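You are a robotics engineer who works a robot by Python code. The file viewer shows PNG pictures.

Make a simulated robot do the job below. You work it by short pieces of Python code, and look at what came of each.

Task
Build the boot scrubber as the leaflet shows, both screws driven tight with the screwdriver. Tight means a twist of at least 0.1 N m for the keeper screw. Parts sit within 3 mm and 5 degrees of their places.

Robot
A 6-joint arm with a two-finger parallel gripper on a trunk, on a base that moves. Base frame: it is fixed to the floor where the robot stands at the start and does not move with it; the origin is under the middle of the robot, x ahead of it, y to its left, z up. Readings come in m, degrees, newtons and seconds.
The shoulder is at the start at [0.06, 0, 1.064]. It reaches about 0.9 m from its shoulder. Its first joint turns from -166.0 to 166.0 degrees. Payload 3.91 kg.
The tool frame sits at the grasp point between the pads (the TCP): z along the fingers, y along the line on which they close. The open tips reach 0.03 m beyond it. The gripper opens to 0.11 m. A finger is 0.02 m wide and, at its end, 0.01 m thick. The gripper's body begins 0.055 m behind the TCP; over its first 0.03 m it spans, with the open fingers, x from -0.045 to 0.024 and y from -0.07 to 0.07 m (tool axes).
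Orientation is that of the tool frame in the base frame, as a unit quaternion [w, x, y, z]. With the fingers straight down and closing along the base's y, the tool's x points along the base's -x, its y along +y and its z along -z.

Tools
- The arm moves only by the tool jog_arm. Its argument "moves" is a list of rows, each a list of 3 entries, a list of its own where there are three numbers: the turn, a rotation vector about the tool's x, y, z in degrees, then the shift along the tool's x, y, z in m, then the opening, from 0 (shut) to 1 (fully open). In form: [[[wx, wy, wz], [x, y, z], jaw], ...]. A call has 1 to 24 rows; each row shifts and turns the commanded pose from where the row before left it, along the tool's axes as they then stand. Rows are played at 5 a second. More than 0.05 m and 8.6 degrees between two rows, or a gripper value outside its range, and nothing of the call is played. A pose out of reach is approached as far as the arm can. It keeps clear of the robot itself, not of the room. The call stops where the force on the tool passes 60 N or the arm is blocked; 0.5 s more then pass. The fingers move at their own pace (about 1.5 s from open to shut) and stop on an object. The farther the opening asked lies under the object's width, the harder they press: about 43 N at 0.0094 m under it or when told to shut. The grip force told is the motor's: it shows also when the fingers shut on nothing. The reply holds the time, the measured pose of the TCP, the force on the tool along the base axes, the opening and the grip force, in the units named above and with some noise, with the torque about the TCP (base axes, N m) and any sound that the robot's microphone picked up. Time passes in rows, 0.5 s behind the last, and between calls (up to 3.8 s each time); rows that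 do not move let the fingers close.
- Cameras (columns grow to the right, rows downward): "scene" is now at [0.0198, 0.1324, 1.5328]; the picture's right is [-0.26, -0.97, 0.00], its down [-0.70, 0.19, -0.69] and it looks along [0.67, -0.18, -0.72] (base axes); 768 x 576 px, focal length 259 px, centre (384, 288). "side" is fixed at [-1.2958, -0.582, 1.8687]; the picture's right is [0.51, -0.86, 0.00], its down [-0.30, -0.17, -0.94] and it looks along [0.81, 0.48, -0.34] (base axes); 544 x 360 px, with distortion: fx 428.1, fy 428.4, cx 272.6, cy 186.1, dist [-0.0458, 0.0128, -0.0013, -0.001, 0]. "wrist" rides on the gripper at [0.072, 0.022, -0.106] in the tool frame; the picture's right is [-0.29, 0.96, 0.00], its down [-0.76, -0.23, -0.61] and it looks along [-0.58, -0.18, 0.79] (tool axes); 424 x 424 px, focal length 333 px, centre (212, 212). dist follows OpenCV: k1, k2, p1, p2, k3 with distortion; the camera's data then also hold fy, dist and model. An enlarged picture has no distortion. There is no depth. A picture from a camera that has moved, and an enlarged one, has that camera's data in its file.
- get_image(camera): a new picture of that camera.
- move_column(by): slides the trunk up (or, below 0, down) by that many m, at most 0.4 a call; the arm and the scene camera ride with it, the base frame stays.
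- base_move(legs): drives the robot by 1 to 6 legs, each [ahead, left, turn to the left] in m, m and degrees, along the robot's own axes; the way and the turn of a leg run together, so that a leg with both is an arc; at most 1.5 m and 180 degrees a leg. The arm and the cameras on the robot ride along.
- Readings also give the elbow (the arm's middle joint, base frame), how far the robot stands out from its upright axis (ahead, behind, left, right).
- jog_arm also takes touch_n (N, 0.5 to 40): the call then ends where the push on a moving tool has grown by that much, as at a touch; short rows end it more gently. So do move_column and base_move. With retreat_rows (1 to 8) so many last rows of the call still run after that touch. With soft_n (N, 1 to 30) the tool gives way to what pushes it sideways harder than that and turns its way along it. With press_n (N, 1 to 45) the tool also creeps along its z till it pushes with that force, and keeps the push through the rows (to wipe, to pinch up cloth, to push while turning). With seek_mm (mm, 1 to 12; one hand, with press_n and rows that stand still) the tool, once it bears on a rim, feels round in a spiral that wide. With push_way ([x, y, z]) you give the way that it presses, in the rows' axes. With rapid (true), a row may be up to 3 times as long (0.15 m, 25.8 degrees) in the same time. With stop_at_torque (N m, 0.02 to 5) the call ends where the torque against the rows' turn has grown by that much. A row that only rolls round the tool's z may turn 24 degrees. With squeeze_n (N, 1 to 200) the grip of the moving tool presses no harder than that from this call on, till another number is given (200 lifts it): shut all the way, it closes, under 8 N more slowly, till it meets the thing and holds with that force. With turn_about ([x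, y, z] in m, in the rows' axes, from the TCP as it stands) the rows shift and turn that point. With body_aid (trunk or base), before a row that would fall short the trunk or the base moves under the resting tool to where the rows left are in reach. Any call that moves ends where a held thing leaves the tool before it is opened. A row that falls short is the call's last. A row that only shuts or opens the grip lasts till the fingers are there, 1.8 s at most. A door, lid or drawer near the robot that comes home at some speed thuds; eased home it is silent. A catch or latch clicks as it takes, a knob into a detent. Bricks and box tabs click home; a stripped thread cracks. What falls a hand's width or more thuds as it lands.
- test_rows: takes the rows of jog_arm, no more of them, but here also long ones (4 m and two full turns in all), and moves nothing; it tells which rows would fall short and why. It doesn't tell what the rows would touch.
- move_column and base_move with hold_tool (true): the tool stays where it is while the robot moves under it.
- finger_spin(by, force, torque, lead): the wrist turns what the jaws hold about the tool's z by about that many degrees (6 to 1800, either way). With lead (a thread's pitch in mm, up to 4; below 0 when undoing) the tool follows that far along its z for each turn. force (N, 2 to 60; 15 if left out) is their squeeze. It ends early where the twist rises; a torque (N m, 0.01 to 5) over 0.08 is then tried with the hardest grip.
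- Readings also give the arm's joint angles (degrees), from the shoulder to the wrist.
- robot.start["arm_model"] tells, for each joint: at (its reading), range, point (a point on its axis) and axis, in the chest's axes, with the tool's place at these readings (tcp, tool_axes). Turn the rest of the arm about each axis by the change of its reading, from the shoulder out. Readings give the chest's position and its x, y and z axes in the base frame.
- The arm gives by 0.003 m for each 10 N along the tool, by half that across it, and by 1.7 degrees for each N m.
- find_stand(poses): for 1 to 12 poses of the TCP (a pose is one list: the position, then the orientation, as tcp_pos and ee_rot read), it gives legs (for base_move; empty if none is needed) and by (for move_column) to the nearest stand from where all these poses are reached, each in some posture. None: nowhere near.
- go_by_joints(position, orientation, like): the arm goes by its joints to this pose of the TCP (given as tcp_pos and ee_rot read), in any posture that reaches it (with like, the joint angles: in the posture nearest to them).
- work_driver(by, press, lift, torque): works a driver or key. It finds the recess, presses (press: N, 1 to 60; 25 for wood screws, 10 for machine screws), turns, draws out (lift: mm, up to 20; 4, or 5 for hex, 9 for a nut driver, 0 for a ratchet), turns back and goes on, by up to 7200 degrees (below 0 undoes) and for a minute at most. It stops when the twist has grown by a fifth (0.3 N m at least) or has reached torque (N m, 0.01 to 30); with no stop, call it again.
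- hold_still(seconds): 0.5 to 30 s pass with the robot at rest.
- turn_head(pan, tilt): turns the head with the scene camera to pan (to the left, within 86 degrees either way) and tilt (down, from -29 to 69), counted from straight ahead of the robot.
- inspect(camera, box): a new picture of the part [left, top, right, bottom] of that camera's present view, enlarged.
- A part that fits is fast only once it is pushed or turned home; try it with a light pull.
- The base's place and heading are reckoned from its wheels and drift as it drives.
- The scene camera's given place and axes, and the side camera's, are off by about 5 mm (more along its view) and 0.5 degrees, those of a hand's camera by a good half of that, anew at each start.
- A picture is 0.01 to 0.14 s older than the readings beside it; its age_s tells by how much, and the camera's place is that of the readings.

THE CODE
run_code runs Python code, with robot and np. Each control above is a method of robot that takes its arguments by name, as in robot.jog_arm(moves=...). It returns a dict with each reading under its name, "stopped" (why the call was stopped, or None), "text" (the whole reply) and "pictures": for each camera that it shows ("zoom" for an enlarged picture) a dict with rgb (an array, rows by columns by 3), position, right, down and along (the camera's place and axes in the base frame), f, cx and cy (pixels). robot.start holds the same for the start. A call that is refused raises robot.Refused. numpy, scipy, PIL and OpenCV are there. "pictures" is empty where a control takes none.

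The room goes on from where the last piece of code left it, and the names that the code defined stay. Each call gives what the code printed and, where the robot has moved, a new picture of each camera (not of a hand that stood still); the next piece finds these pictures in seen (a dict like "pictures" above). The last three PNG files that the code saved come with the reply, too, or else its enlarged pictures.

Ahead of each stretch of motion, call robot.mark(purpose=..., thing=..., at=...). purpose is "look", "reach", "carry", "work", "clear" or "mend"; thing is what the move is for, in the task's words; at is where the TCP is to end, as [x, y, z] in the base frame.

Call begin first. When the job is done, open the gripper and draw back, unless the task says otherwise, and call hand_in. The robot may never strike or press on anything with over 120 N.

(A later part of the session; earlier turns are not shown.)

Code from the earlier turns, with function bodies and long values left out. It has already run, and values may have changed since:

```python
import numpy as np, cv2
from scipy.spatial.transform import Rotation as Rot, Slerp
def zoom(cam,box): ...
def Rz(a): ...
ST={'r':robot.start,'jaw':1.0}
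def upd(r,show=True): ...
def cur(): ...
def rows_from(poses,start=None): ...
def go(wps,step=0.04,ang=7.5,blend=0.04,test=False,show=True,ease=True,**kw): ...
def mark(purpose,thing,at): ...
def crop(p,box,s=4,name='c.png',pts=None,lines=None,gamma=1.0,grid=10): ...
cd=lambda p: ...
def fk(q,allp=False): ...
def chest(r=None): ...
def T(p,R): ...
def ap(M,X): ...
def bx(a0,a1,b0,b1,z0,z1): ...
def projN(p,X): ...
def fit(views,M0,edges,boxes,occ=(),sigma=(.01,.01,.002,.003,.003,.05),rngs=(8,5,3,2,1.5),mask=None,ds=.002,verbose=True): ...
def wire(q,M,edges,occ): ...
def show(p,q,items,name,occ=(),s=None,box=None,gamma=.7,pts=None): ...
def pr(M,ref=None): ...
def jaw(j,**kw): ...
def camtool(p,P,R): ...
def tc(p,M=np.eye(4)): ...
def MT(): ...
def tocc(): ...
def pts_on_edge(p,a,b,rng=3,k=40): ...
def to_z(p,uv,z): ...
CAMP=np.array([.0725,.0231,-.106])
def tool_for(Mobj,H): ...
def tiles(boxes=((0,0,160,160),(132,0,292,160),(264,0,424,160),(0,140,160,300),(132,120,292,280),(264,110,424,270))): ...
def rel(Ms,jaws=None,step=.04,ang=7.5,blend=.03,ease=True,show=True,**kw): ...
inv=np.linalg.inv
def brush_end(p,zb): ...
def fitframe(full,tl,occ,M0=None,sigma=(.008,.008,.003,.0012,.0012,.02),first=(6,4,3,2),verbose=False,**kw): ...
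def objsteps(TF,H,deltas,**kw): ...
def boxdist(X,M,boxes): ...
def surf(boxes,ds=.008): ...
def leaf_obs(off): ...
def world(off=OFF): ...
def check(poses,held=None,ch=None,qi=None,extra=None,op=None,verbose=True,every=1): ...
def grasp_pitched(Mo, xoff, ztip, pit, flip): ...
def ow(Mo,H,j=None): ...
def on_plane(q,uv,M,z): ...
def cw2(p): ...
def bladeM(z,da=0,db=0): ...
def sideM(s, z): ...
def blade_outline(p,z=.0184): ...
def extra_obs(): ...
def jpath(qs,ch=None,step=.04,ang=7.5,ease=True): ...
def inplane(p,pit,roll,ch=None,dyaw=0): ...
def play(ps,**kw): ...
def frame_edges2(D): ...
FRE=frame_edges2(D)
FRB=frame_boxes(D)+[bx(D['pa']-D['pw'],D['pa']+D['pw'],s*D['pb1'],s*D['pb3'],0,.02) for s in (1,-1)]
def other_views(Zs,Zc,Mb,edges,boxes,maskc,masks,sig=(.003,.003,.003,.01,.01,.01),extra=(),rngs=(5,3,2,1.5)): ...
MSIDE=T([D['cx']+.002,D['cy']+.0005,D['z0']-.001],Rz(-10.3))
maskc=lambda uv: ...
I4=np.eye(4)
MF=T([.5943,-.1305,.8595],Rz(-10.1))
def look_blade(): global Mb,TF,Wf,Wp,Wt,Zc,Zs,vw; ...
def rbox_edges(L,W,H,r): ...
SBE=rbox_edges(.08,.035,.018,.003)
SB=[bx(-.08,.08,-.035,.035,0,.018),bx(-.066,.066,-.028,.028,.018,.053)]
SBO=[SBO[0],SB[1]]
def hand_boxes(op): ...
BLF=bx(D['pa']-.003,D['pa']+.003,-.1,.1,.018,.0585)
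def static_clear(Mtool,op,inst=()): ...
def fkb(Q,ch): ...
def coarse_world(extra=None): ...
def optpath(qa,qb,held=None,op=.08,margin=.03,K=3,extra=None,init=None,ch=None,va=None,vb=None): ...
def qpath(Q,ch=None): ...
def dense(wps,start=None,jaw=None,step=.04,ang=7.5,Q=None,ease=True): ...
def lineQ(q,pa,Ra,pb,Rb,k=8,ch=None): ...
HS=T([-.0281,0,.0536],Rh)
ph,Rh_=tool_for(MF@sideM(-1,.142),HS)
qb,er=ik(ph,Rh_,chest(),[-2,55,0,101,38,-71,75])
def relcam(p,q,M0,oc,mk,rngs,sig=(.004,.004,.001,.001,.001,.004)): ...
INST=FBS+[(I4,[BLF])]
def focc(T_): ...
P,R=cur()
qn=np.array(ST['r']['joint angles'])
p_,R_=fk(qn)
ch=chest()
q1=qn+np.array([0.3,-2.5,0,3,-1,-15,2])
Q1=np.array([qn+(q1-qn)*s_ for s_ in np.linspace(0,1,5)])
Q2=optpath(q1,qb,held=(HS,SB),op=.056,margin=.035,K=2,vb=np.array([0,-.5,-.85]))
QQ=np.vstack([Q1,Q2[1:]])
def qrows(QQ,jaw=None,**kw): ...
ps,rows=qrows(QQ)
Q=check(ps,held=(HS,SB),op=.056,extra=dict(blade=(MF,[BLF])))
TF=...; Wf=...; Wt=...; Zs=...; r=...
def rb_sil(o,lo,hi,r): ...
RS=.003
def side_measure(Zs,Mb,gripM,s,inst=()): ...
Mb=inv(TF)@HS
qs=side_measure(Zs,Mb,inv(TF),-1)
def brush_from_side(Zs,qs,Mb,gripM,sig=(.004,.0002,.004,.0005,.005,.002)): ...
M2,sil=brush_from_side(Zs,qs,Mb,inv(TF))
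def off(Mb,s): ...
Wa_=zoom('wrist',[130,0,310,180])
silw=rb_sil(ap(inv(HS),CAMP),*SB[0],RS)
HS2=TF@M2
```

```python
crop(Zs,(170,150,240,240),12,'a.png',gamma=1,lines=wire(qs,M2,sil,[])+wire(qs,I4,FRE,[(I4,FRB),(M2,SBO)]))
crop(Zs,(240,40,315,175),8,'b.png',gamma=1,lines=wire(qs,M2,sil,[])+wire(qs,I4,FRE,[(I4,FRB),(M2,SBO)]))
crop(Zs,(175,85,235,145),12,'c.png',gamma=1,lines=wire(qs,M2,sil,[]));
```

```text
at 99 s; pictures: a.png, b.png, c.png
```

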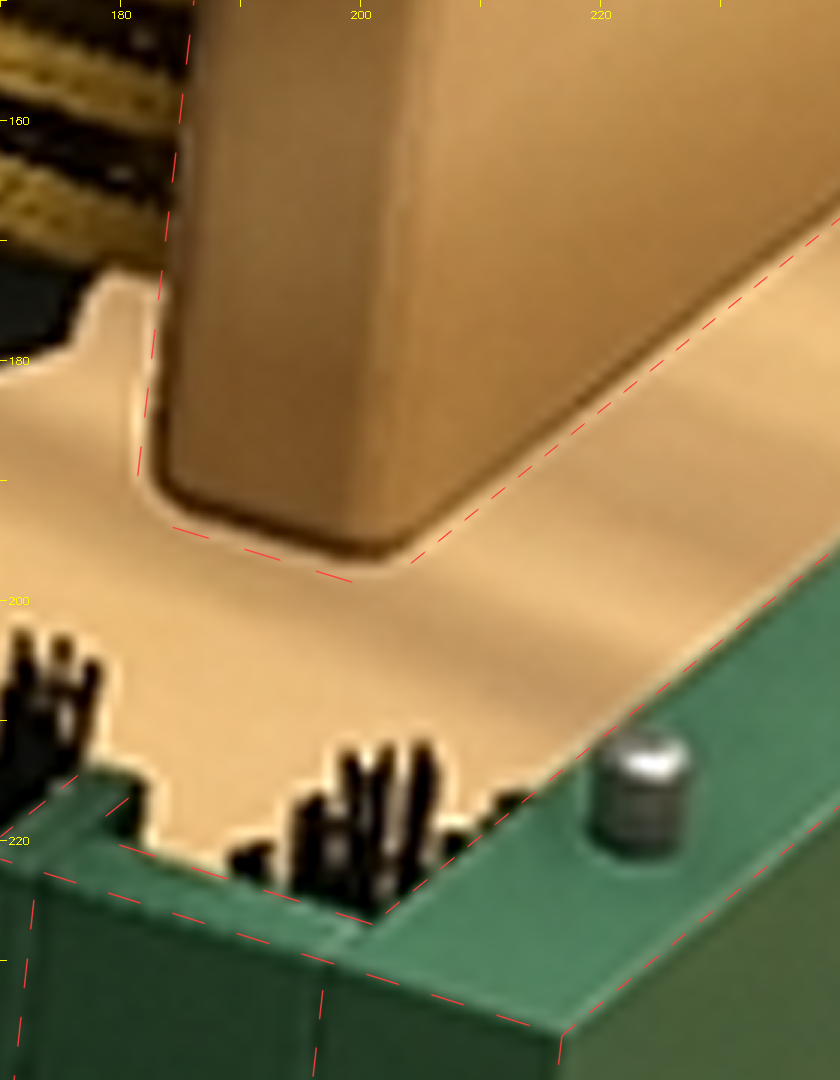

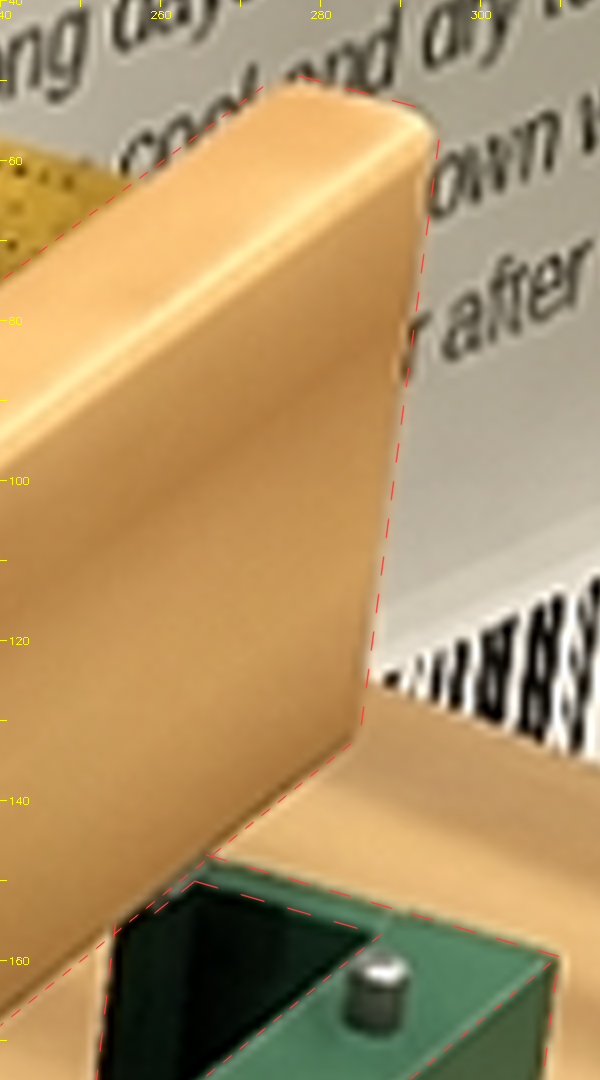

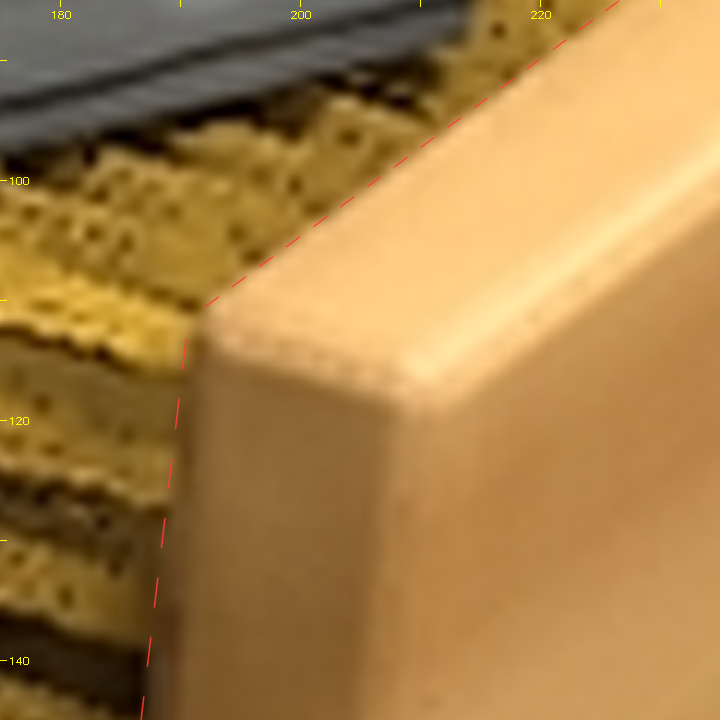

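```python
RS=.0045
def brush_joint(Zs,qs,Mb,gripM,wr=None,TF=None,sig=(.004,.0004,.004,.0008,.004,.002),rngs=(3,2,1.5,1.5)):
    sil=rb_sil(ap(inv(Mb),qs['position']),*SB[0],RS)
    M2=fit([(Zs,qs)],Mb,sil,[],occ=[(Mb,[SB[1]]),(gripM,hand_boxes(.056)),(I4,FRB)],sigma=sig,rngs=rngs,ds=.001)
    return M2,sil
M2,sil=brush_joint(Zs,qs,Mb@T([.0004,0,0],np.eye(3)),inv(TF))
print('wrist',off(Mb,-1)); print('side',off(M2,-1))
def far_end_err(p,H,pts):
    sil=rb_sil(ap(inv(H),CAMP),*SB[0],RS); q=tc(p)
    E_=[e for e in sil if abs(e[0][1]-e[1][1])>.01 and e[0][0]>0][0]
    a_,b_=projN(q,ap(H,np.array(E_)))[0]; d_=(b_-a_)/np.linalg.norm(b_-a_); nn=np.array([-d_[1],d_[0]]); nn*=np.sign(nn[1])
    dist=np.linalg.norm(ap(H,E_[0])-CAMP)
    return [round(float((np.array(x)-a_)@nn/q['f']*dist*1000*.88),2) for x in pts]
fe=[(160+330/4.4,80+289/4.4),(160+530/4.4,80+232/4.4),(160+140/4.4,80+357/4.4)]
print('far end inside model by mm',far_end_err(Wa_,HS,fe),far_end_err(Wa_,TF@M2,fe))
crop(Zs,(170,40,315,240),5,'a.png',gamma=1,lines=wire(qs,M2,sil,[]));
```

```text
fit n 410 med 0.29 d mm [-0.06 -0.19 -0.49] deg [-0.04 -0.24  0.1 ]
wrist (array([[ -3.8,   0.9, 144.9],
       [ -3.8,   1.1, 144.5]]), array([0.22, 0.16, 0.08]))
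side (array([[ -3.5,   0.1, 145.3],
       [ -3.5,   1. , 144.5]]), array([0.18, 0.27, 0.32]))
far end inside model by mm [-0.75, -0.33, -0.37] [-0.69, -0.25, -0.33]
at 99 s; pictures: a.png
```

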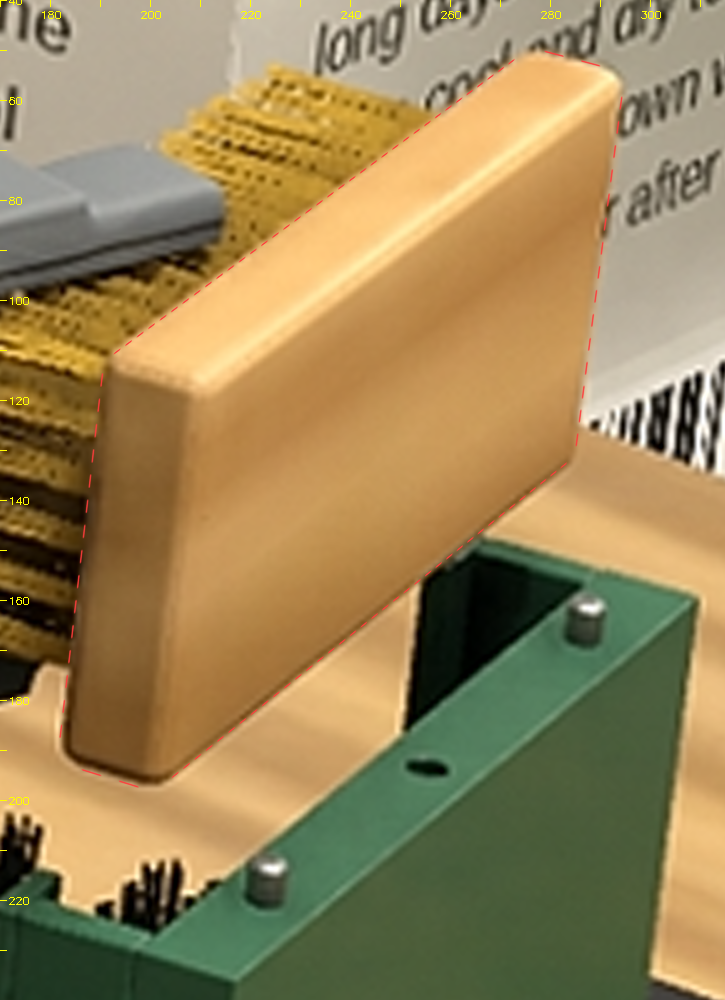

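```python
Mavg=T((Mb[:3,3]+M2[:3,3])/2,Slerp([0,1],Rot.from_matrix([Mb[:3,:3],M2[:3,:3]]))(.5).as_matrix())
HS=TF@Mavg
r=rel([TF@sideM(-1,.134)@inv(HS),TF@sideM(-1,.1265)@inv(HS)],step=.008,blend=.003)
def look_side(s,box,inst=()):
    global Wf,Wt,Zs,TF,Mb,M2,qs,sil
    Wf,Wt=tiles(); Zs=zoom('side',box); T0=inv(MT())@MF
    TF=fitframe(Wf,Wt,[tocc(),(HS,SB)]+focc(T0),M0=T0,sigma=(.004,.004,.003,.002,.002,.003),first=(6,4,3,2))
    Mb=inv(TF)@HS; qs=side_measure(Zs,Mb,inv(TF),s)
    M2,sil=brush_joint(Zs,qs,Mb,inv(TF))
    print('frame',pr(MT()@TF));print('wrist',off(Mb,s)); print('side',off(M2,s))
    show(Wf,tc(Wf),[(TF,FRE,FRB)],'b.png',occ=[tocc(),(HS,SB)]+focc(TF),gamma=.5)
MF=T([.595,-.1318,.8596],Rz(-10.2))
look_side(-1,[385,200,445,260])
crop(Zs,(160,50,315,250),5,'a.png',gamma=1,lines=wire(qs,M2,sil,[]));
```

```text
t 100.5 tcp [0.5458, -0.1862, 1.0205] rpy [  90.2   -0.4 -122.8] F [-1.2, -0.3, -1.8] T [0.07, 0.06, -0.02] open 0.0561 grip 42.9 stopped None
   J [-1.8, 60.4, 0.0, 102.4, 35.5, -76.1, 79.9] base [-0.0586, -0.0805, -0.4] chest z 1.1429
   > joints allow a turn about the tool's z of: [90.0, -250.0]
fit n 754 med 0.22 d mm [ 1.93  0.36 -0.35] deg [ 0.11 -0.03 -0.1 ]
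fit n 333 med 0.62 d mm [-0.21  0.04  0.19] deg [0.   0.16 0.06]
frame (array([ 598.9, -135.6,  857. ]), array([  0.02,   0.  , -10.29]))
wrist (array([[ -4.3,   1.5, 128.9],
       [ -4.3,   2.5, 129. ]]), array([-0.51, -0.01,  0.37]))
side (array([[ -4.5,   1.9, 129. ],
       [ -4.5,   2.5, 128.8]]), array([-0.51,  0.05,  0.21]))
at 100 s; pictures: scene, wrist, side, b.png, a.png
```

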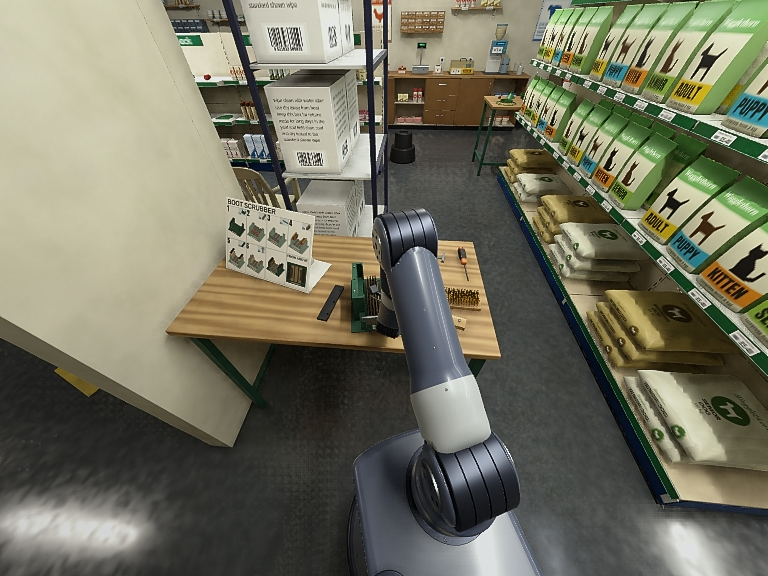

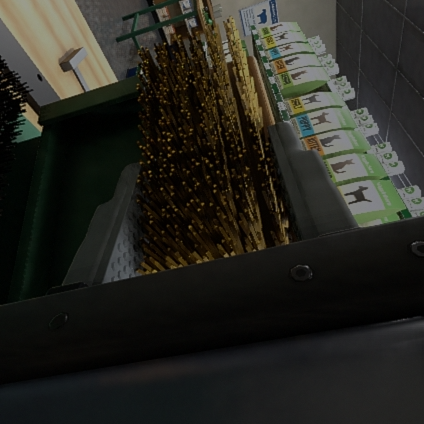

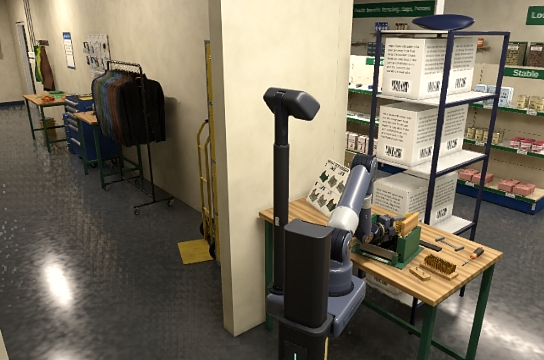

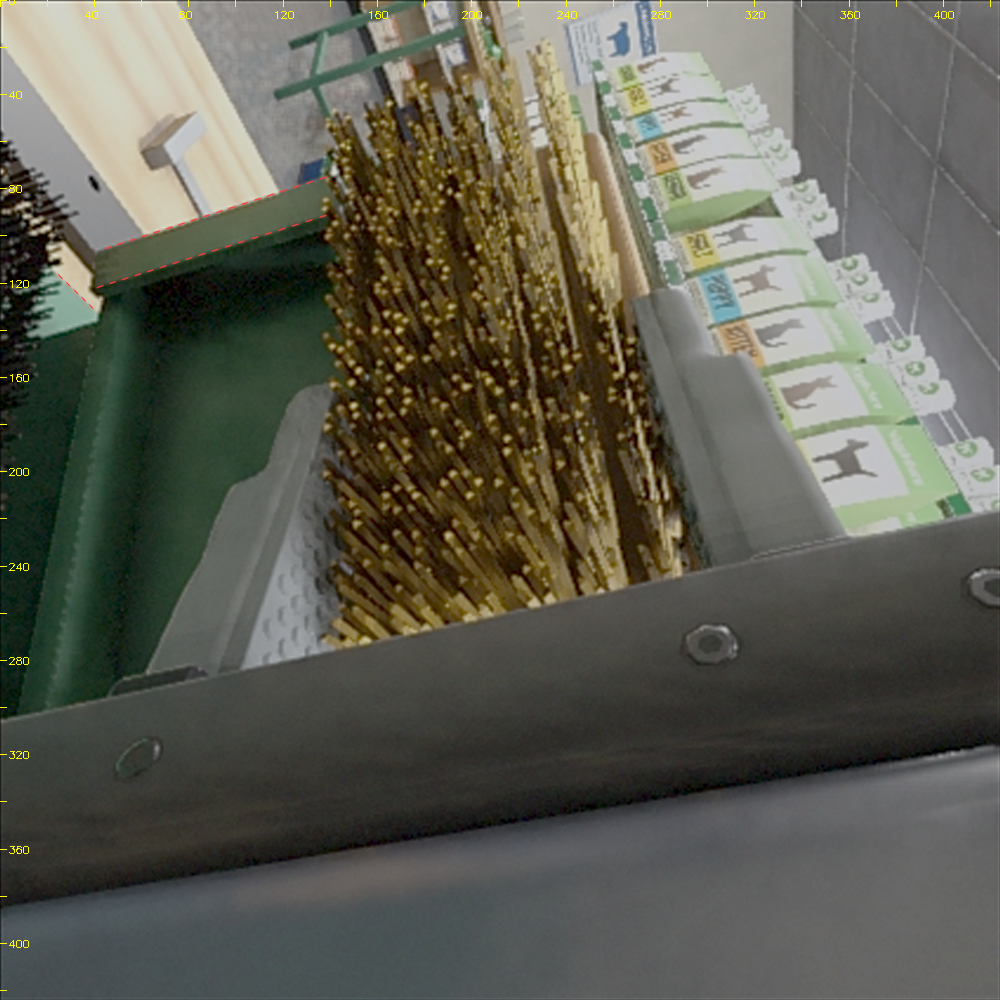

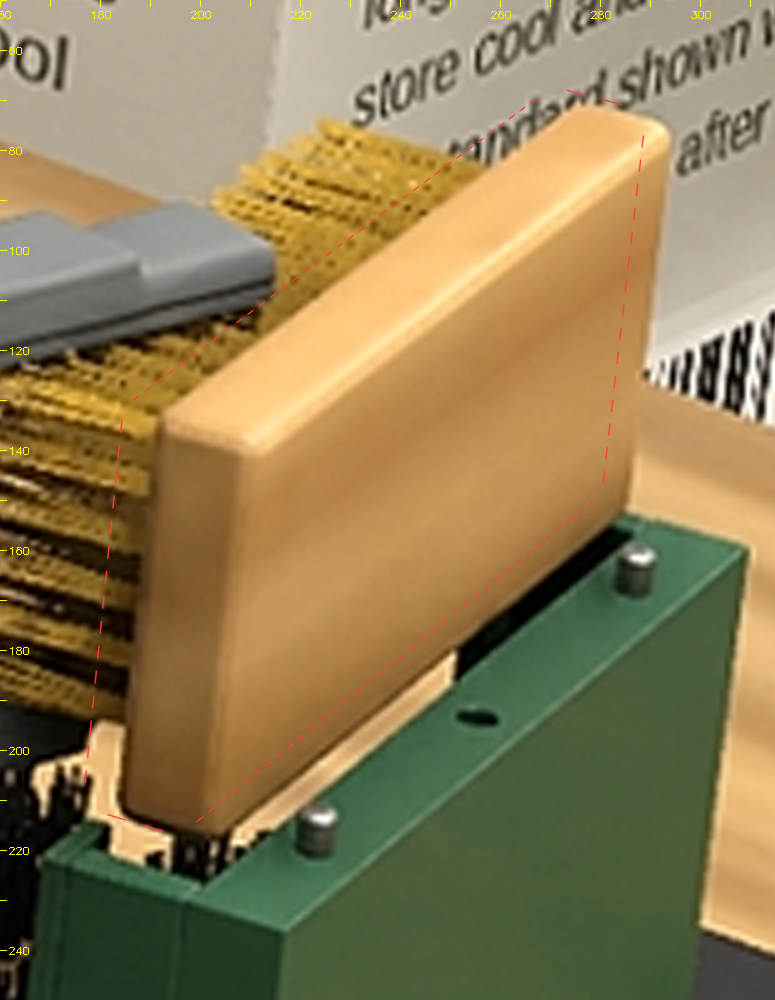

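```python
import inspect as _i
Mb=inv(MF)@MT()@HS
print(off(Mb,-1))
Zs=zoom('side',[385,200,445,260])
qs=side_measure(Zs,Mb,inv(MF)@MT(),-1)
print(qs)
M2,sil=brush_joint(Zs,qs,Mb,inv(MF)@MT())
print(off(M2,-1))
```

```text
(array([[  0.1,  -1.5, 126.3],
       [  0. ,  -0.7, 126.4]]), array([-0.49, -0.01,  0.29]))
fit n 750 med 0.22 d mm [ 1.94  0.36 -0.36] deg [ 0.11 -0.03 -0.1 ]
{'position': array([-1.7789, -0.7875,  1.0113]), 'right': array([ 0.651 , -0.7591, -0.0031]), 'down': array([-0.2635, -0.2222, -0.9387]), 'along': array([ 0.7119,  0.6119, -0.3447]), 'f': 2526.4, 'cx': -575.1, 'cy': -82.4, 'age_s': 0.046, 'rgb': array([[[147, 141, 123],
        [161, 156, 138],
        [173, 167, 150],
        ...,
        [ 72,  73,  71],
        [ 74,  74,  72],
        [ 75,  75,  73]],

       [[159, 154, 135],
        [172, 167, 149],
        [176, 171, 153],
        ...,
        [ 72,  72,  71],
        [ 72,  73,  71],
        [ 74,  74,  72]],

       [[168, 162, 145],
        [175, 169, 153],
        [174, 169, 152],
        ...,
        [ 74,  74,  73],
        [ 72,  72,  71],
        [ 74,  73,  72]],

       ...,

       [[ 82,  58,  31],
        [ 81,  57,  30],
        [ 85,  61,  34],
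        ...,
        [213, 168, 112],
        [212, 167, 110],
        [212, 167, 110]],

       [[ 81,  59,  32],
        [ 84,  61,  34],
        [ 86,  63,  35],
        ...,
        [217, 172, 115],
        [215, 170, 113],
        [214, 170, 112]],

       [[ 80,  58,  32],
        [ 84,  61,  35],
        [ 88,  65,  37],
        ...,
        [221, 175, 118],
        [219, 174, 117],
        [218, 172, 115]]], shape=(358, 544, 3), dtype=uint8)}
fit n 416 med 0.2 d mm [-1.06 -0.1  -0.32] deg [-0.03 -0.06  0.14]
(array([[ -1.1,  -1.9, 126.6],
       [ -1.1,  -1. , 126.3]]), array([-0.52,  0.13,  0.35]))
at 100 s; pictures: 365_zoom.png
```

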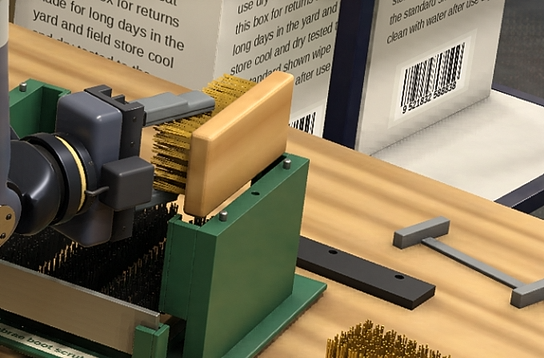

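```python
show(Zs,qs,[(I4,FRE,FRB),(M2,sil,[SB[0]])],'a.png',occ=[(M2,SB),(inv(MF)@MT(),hand_boxes(.056))],box=(130,60,340,300))
Wf=robot.get_image(camera='wrist')['pictures']['wrist']
TF=inv(MT())@MF
show(Wf,tc(Wf),[(TF,FRE,FRB),(HS,SBE,SB)],'b.png',occ=[tocc()]+focc(TF),gamma=.5)
crop(Wf,(0,0,424,424),2.3,'c.png',gamma=.6)
```

```text
at 100 s; pictures: a.png, b.png, c.png
```

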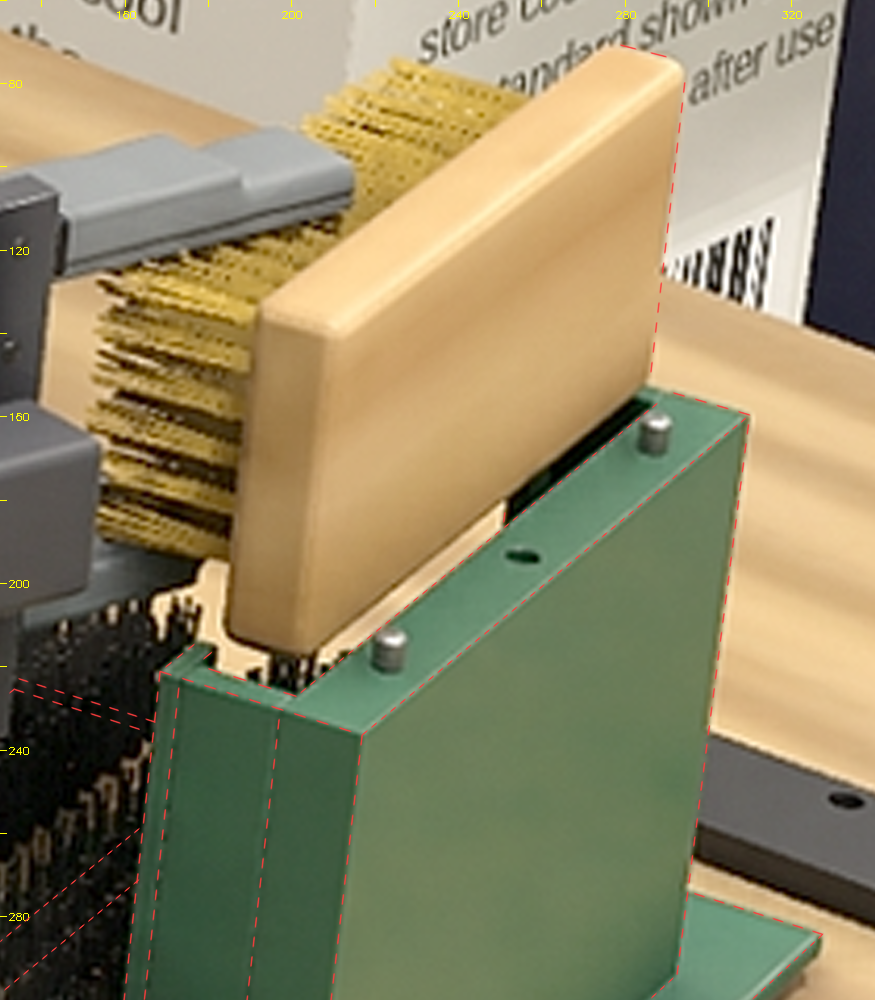

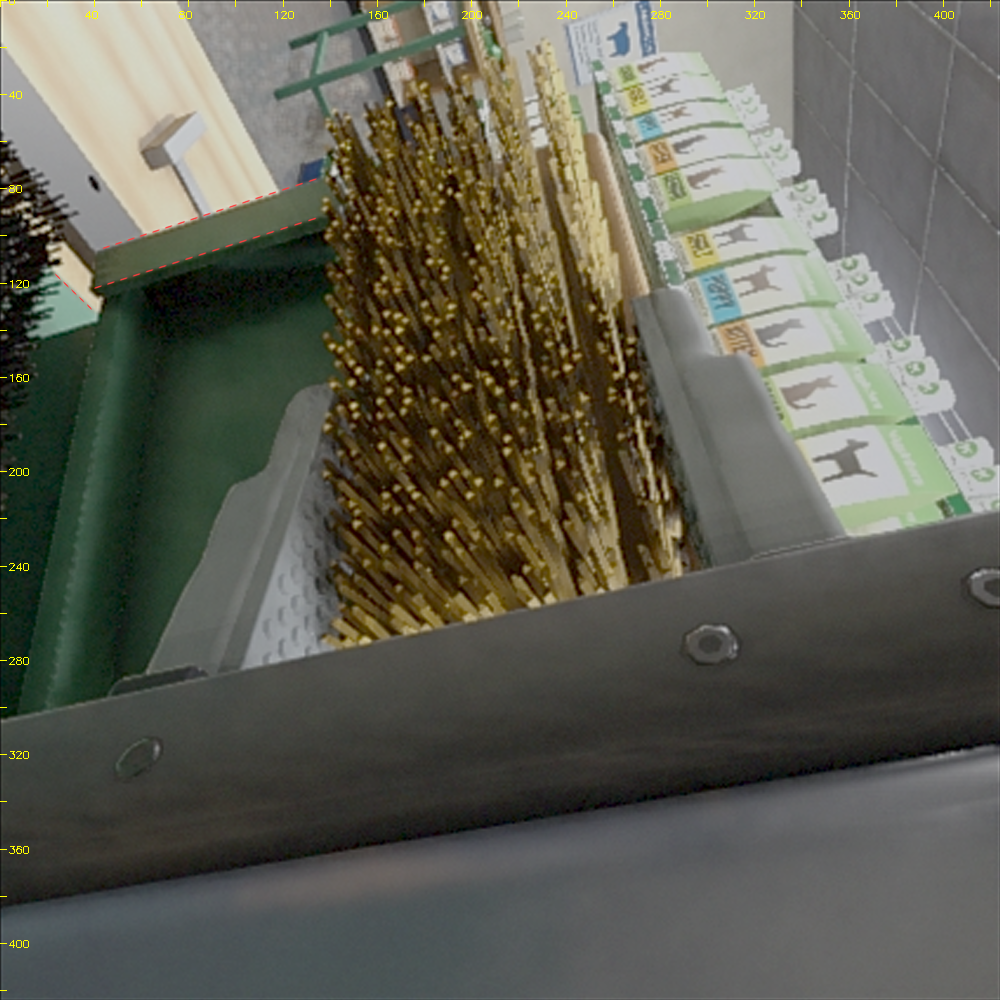

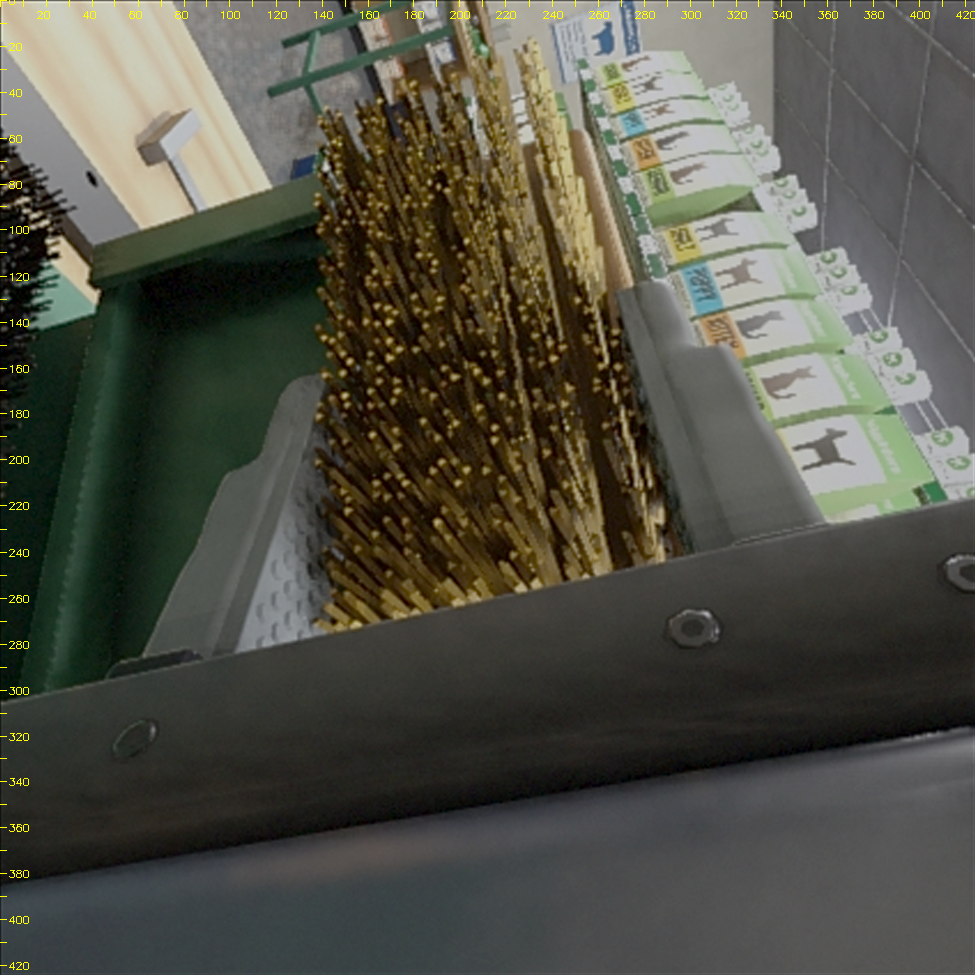

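```python
mark('carry','side brush',[.546,-.185,.978])
Mb=inv(MF)@MT()@HS
Mest=M2.copy(); Mest[:3,3]+=[.0005,.0002,0]
print(off(Mest,-1))
TF=HS@inv(Mest)
ps=[]
for z in [.126,.1245,.1225,.1205,.118,.114,.108]:
    M=TF@sideM(-1,z)@inv(HS); ps.append((M[:3,3],M[:3,:3],ST['jaw']))
rows=rows_from(ps,(np.zeros(3),np.eye(3))); print(np.round(np.array([np.r_[r[0],np.array(r[1])*1000] for r in rows]),2))
r=upd(robot.jog_arm(moves=rows,touch_n=4))
print(r['text'])
print(off(inv(MF)@MT()@HS,-1))
Zs=zoom('side',[385,200,445,260])
```

```text
(array([[ -0.6,  -1.7, 126.6],
       [ -0.6,  -0.8, 126.3]]), array([-0.52,  0.13,  0.35]))
[[ 0.08 -0.35  0.53  1.38 -0.17  0.25]
 [ 0.    0.    0.   -0.   -1.5  -0.  ]
 [ 0.    0.    0.   -0.   -2.   -0.  ]
 [ 0.    0.    0.   -0.   -2.   -0.  ]
 [ 0.    0.    0.   -0.   -2.5  -0.  ]
 [ 0.    0.    0.   -0.   -4.   -0.  ]
 [ 0.    0.    0.   -0.   -6.   -0.  ]]
t 102.2 tcp [0.5477, -0.1847, 1.0136] rpy [  90.1    0.1 -123.2] F [-0.3, -0.8, -1.2] T [-0.06, 0.09, 0.03] open 0.0561 grip 43.0 stopped stopped in row 6: the force on the tool changed by as much as was asked; the commanded pose now lies on the row's line, as far along as the tool got
   J [-2.1, 61.4, 0.0, 101.7, 36.2, -76.4, 80.3] base [-0.0586, -0.0806, -0.4] chest z 1.1429
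   > joints allow a turn about the tool's z of: [90.0, -250.0]
   > stopped in row 6: the force on the tool changed by as much as was asked; the commanded pose now lies on the row's line, as far along as the tool got
time_s: 102.2
tcp_pos: [0.5477, -0.1847, 1.0136]
ee_rot: [0.622, 0.622, 0.335, 0.337]
contact_force: [-0.3, -0.8, -1.2]
wrist_torque: [-0.06, 0.09, 0.03]
opening: 0.0561
gripper_force: 43.0
joint angles: [-2.1, 61.4, 0.0, 101.7, 36.2, -76.4, 80.3]
elbow: [0.3023, -0.0753, 1.3411]
joints allow a turn about the tool's z of: [90.0, -250.0]
trunk travel left (down, up): [-0.584, 0.006]
robot x, y, heading: [-0.0586, -0.0806, -0.4]
stands out: [0.638, 0.296, 0.296, 0.296]
chest position: [-0.0591, -0.0838, 1.1429]
chest axes: [[1.0, -0.006, -0.001], [0.006, 1.0, -0.0003], [0.001, 0.0003, 1.0]]
head pan, tilt: [-15.1, 46.1]
stopped in row 6: the force on the tool changed by as much as was asked; the commanded pose now lies on the row's line, as far along as the tool got
(array([[  1.4,   1. , 119. ],
       [  1.4,   0.5, 119.2]]), array([ 0.08, -0.07, -0.18]))
at 102 s; pictures: scene, wrist, side, 368_zoom.png
```

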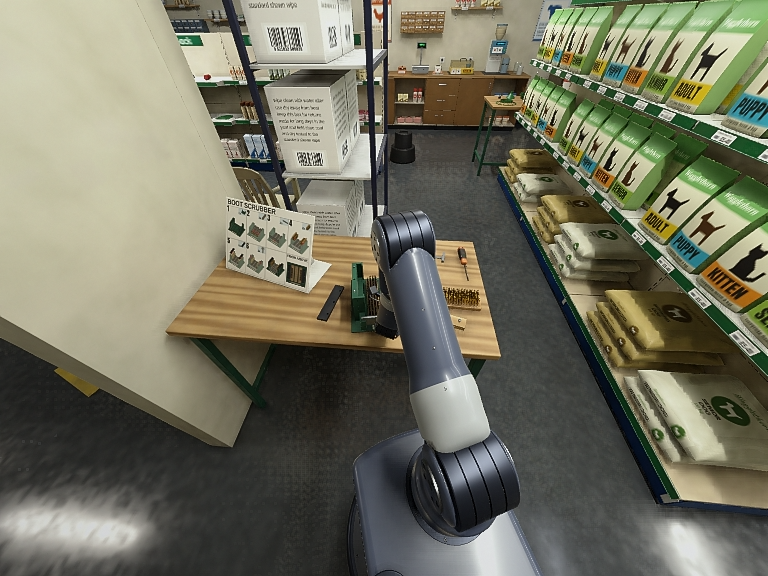

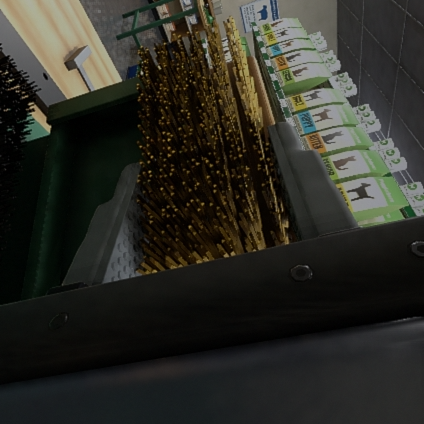

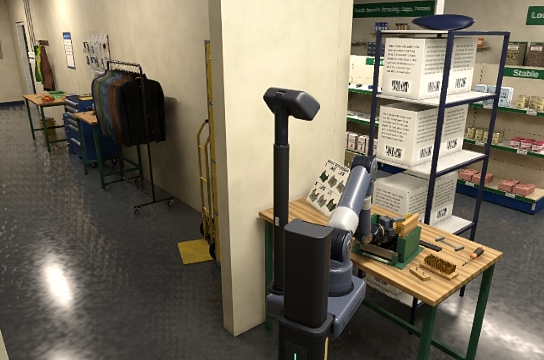

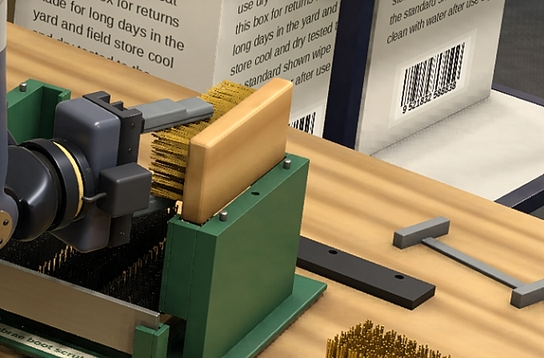

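```python
for k in range(3):
    Zs=zoom('side',[395,205,435,245])
    Mb=inv(MF)@MT()@HS
    qs=side_measure(Zs,Mb,inv(MF)@MT(),-1)
    M2,sil=brush_joint(Zs,qs,Mb,inv(MF)@MT(),sig=(.004,.0004,.004,.0008,.004,.002))
    print(off(M2,-1))
L=wire(qs,I4,FRE,[(I4,FRB),(M2,[SB[0]])])+wire(qs,M2,sil,[(I4,FRB)])
H_,W_=Zs['rgb'].shape[:2]
crop(Zs,(0,0,W_,H_),1100/W_,'a.png',lines=L,gamma=.7,grid=20)
crop(Zs,(0,0,W_,H_),1100/W_,'b.png',gamma=.7)
```

```text
fit n 318 med 0.19 d mm [-0.09 -0.26  0.22] deg [ 0.03  0.01 -0.02]
fit n 423 med 0.24 d mm [1.05 0.03 0.16] deg [-0.02 -0.07  0.16]
(array([[  2.3,   1. , 119.2],
       [  2.3,   0.7, 119. ]]), array([ 0.06,  0.08, -0.11]))
fit n 318 med 0.18 d mm [-0.1  -0.26  0.22] deg [ 0.03  0.01 -0.01]
fit n 423 med 0.24 d mm [1.03 0.02 0.15] deg [-0.02 -0.07  0.16]
(array([[  2.3,   1. , 119.2],
       [  2.3,   0.7, 119. ]]), array([ 0.06,  0.08, -0.11]))
fit n 318 med 0.19 d mm [-0.08 -0.25  0.21] deg [ 0.03  0.01 -0.01]
fit n 423 med 0.24 d mm [1.02 0.02 0.16] deg [-0.02 -0.07  0.16]
(array([[  2.3,   1. , 119.2],
       [  2.3,   0.7, 119. ]]), array([ 0.06,  0.08, -0.11]))
at 102 s; pictures: a.png, b.png
```

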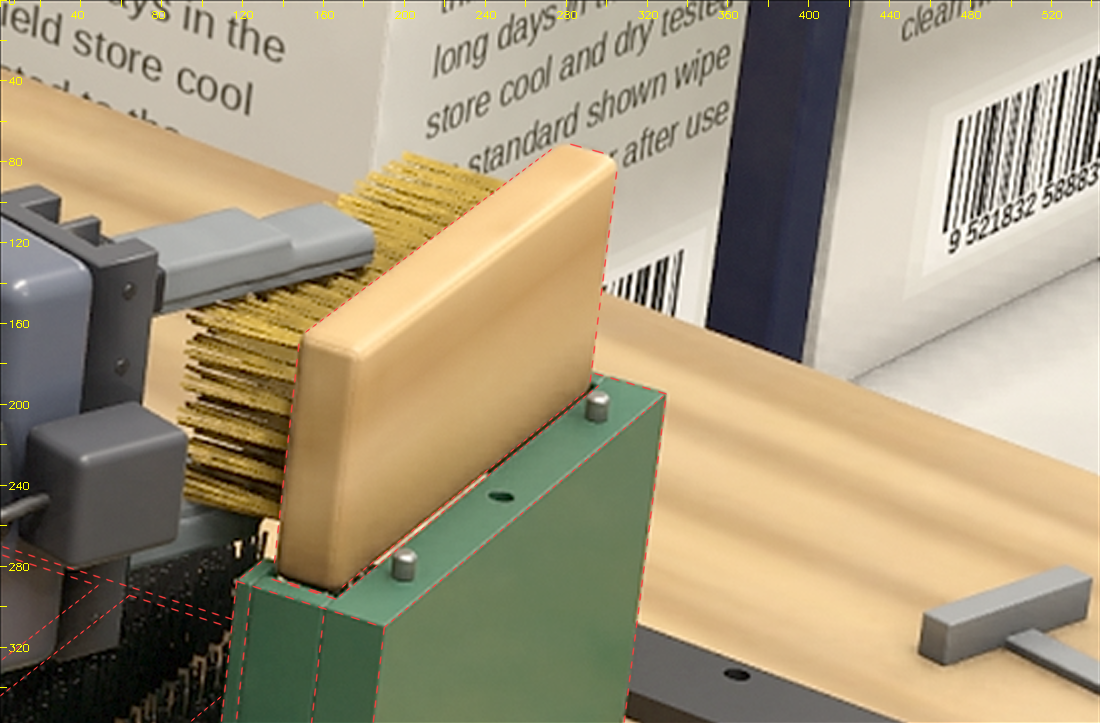

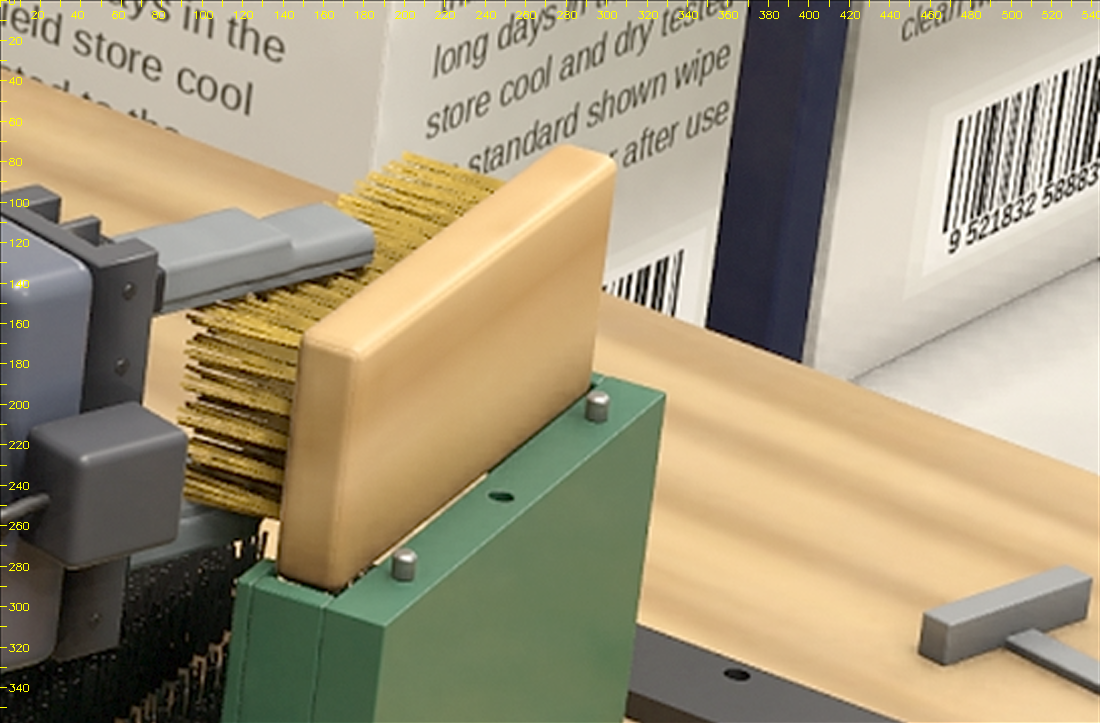

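```python
TF=inv(MT())@MF
r=objsteps(TF,HS,[[-.0013,-.0006,0],[-.0013,-.0006,-.002],[-.0013,-.0006,-.005],[-.0013,-.0006,-.010],[-.0013,-.0006,-.016]],touch_n=6)
print(off(inv(MF)@MT()@HS,-1))
Zs=zoom('side',[395,205,435,245])
```

```text
t 103.6 tcp [0.5446, -0.1855, 0.9985] rpy [  90.2    0.3 -123.2] F [0.0, 0.3, -2.5] T [0.09, 0.05, 0.07] open 0.0561 grip 43.1 stopped None
   J [-2.0, 64.0, 0.0, 100.9, 35.8, -77.9, 81.6] base [-0.0586, -0.0805, -0.4] chest z 1.1429
   > joints allow a turn about the tool's z of: [90.0, -250.0]
(array([[ -1.5,  -0.3, 103.7],
       [ -1.5,  -0.8, 104.3]]), array([ 0.18, -0.2 , -0.18]))
at 104 s; pictures: scene, wrist, side, 374_zoom.png
```

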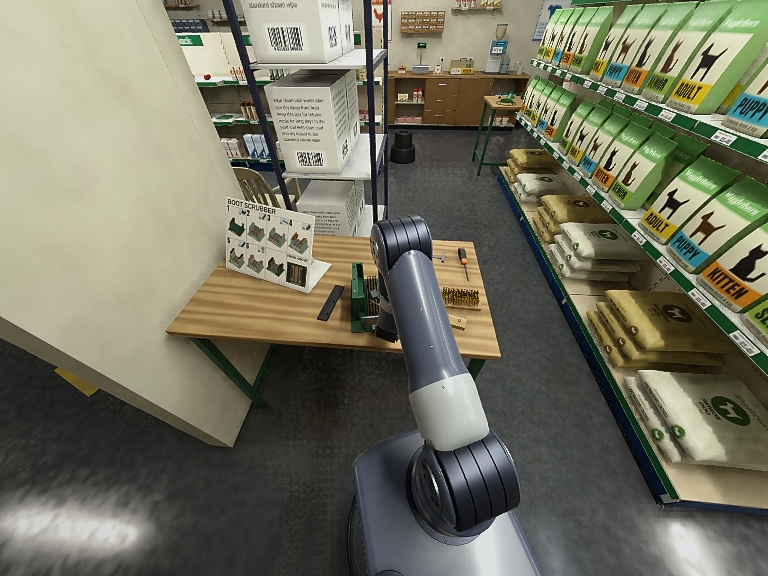

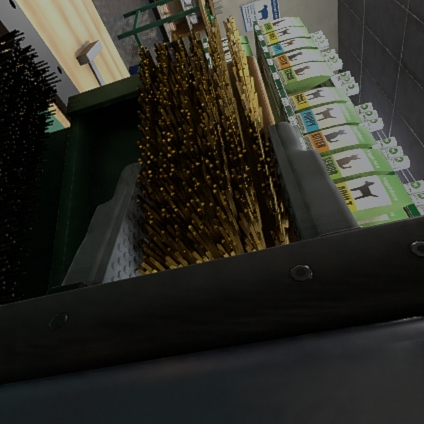

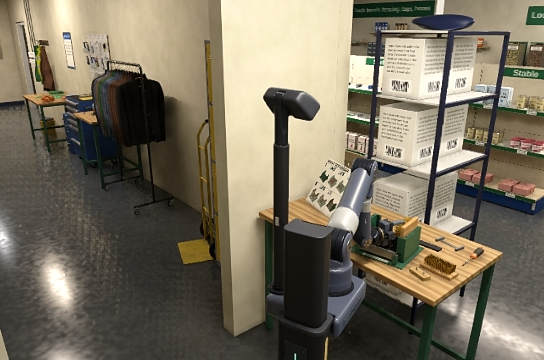

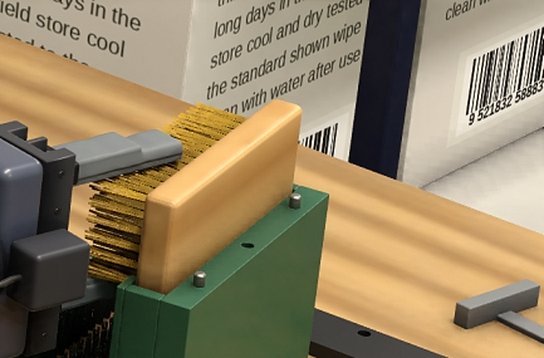

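```python
TF=inv(MT())@MF
r=objsteps(TF,HS,[[.0003,0,-.005],[.0005,0,-.010],[.0005,0,-.015],[.0005,0,-.019]],touch_n=5)
print(off(inv(MF)@MT()@HS,-1))
Zs=zoom('side',[375,205,435,265])
```

```text
t 104.8 tcp [0.5471, -0.1852, 0.9777] rpy [  90.1    0.2 -123.3] F [-0.4, -0.6, -2.3] T [0.04, 0.03, 0.02] open 0.0561 grip 42.8 stopped None
   J [-2.1, 67.4, 0.0, 99.2, 35.7, -79.2, 82.5] base [-0.0586, -0.0806, -0.4] chest z 1.1429
   > joints allow a turn about the tool's z of: [90.0, -250.0]
(array([[ 0.9,  0.5, 83. ],
       [ 0.9, -0.3, 83.4]]), array([ 0.13, -0.14, -0.26]))
at 105 s; pictures: scene, wrist, side, 377_zoom.png
```

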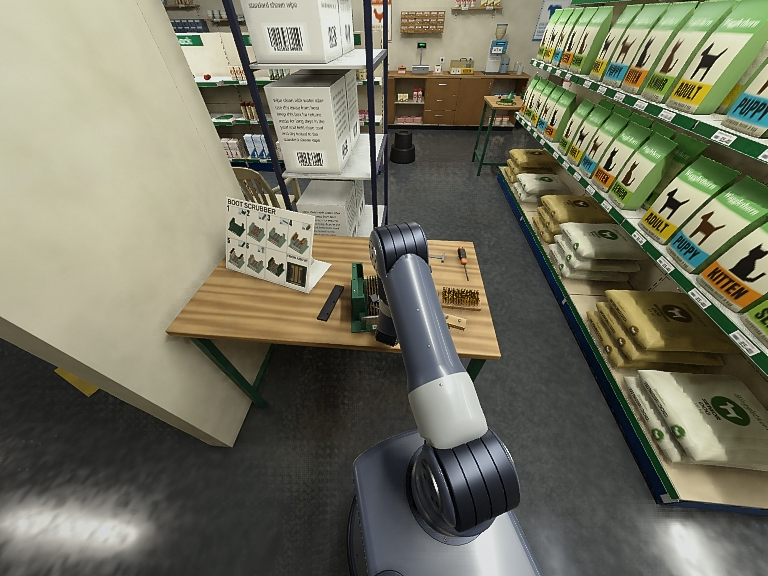

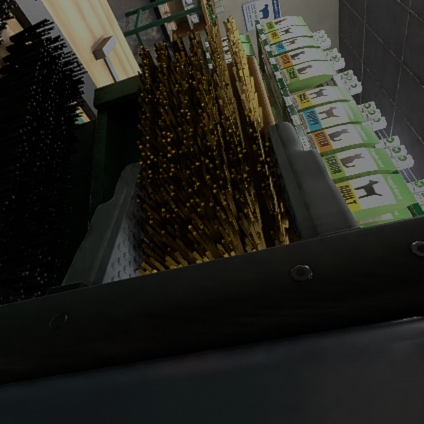

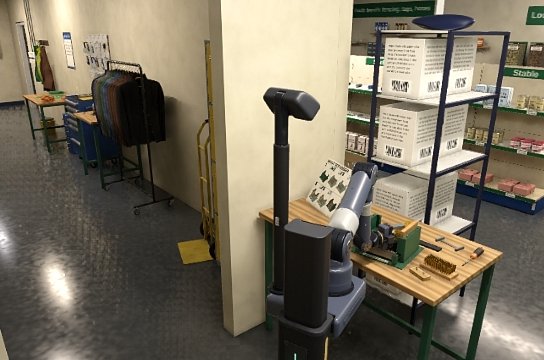

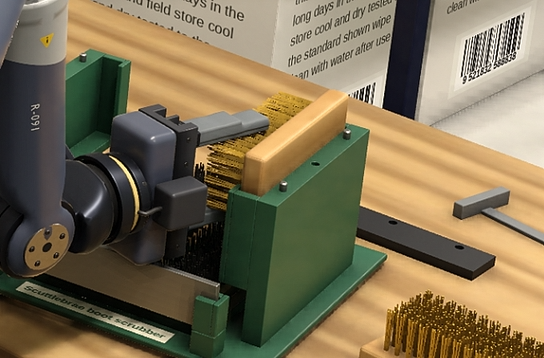

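```python
mark('clear','side brush',[.547,-.185,.978])
z3=[0,0,0]
r=upd(robot.jog_arm(moves=[[z3,z3,.6],[z3,z3,.7],[z3,z3,.8],[z3,z3,.9]],touch_n=5)); ST['jaw']=.9
Zs=zoom('side',[375,205,435,265])
```

```text
t 106.6 tcp [0.5467, -0.1852, 0.9778] rpy [  90.     0.4 -123.2] F [0.0, 0.6, -2.0] T [0.04, 0.06, 0.01] open 0.0994 grip 1.4 stopped None
   J [-2.1, 67.3, 0.0, 99.3, 35.7, -79.2, 82.6] base [-0.0586, -0.0805, -0.4] chest z 1.1429
   > mean force: [-0.24, -0.04, -1.83]
   > joints allow a turn about the tool's z of: [90.0, -250.0]
at 107 s; pictures: scene, wrist, side, 380_zoom.png
```

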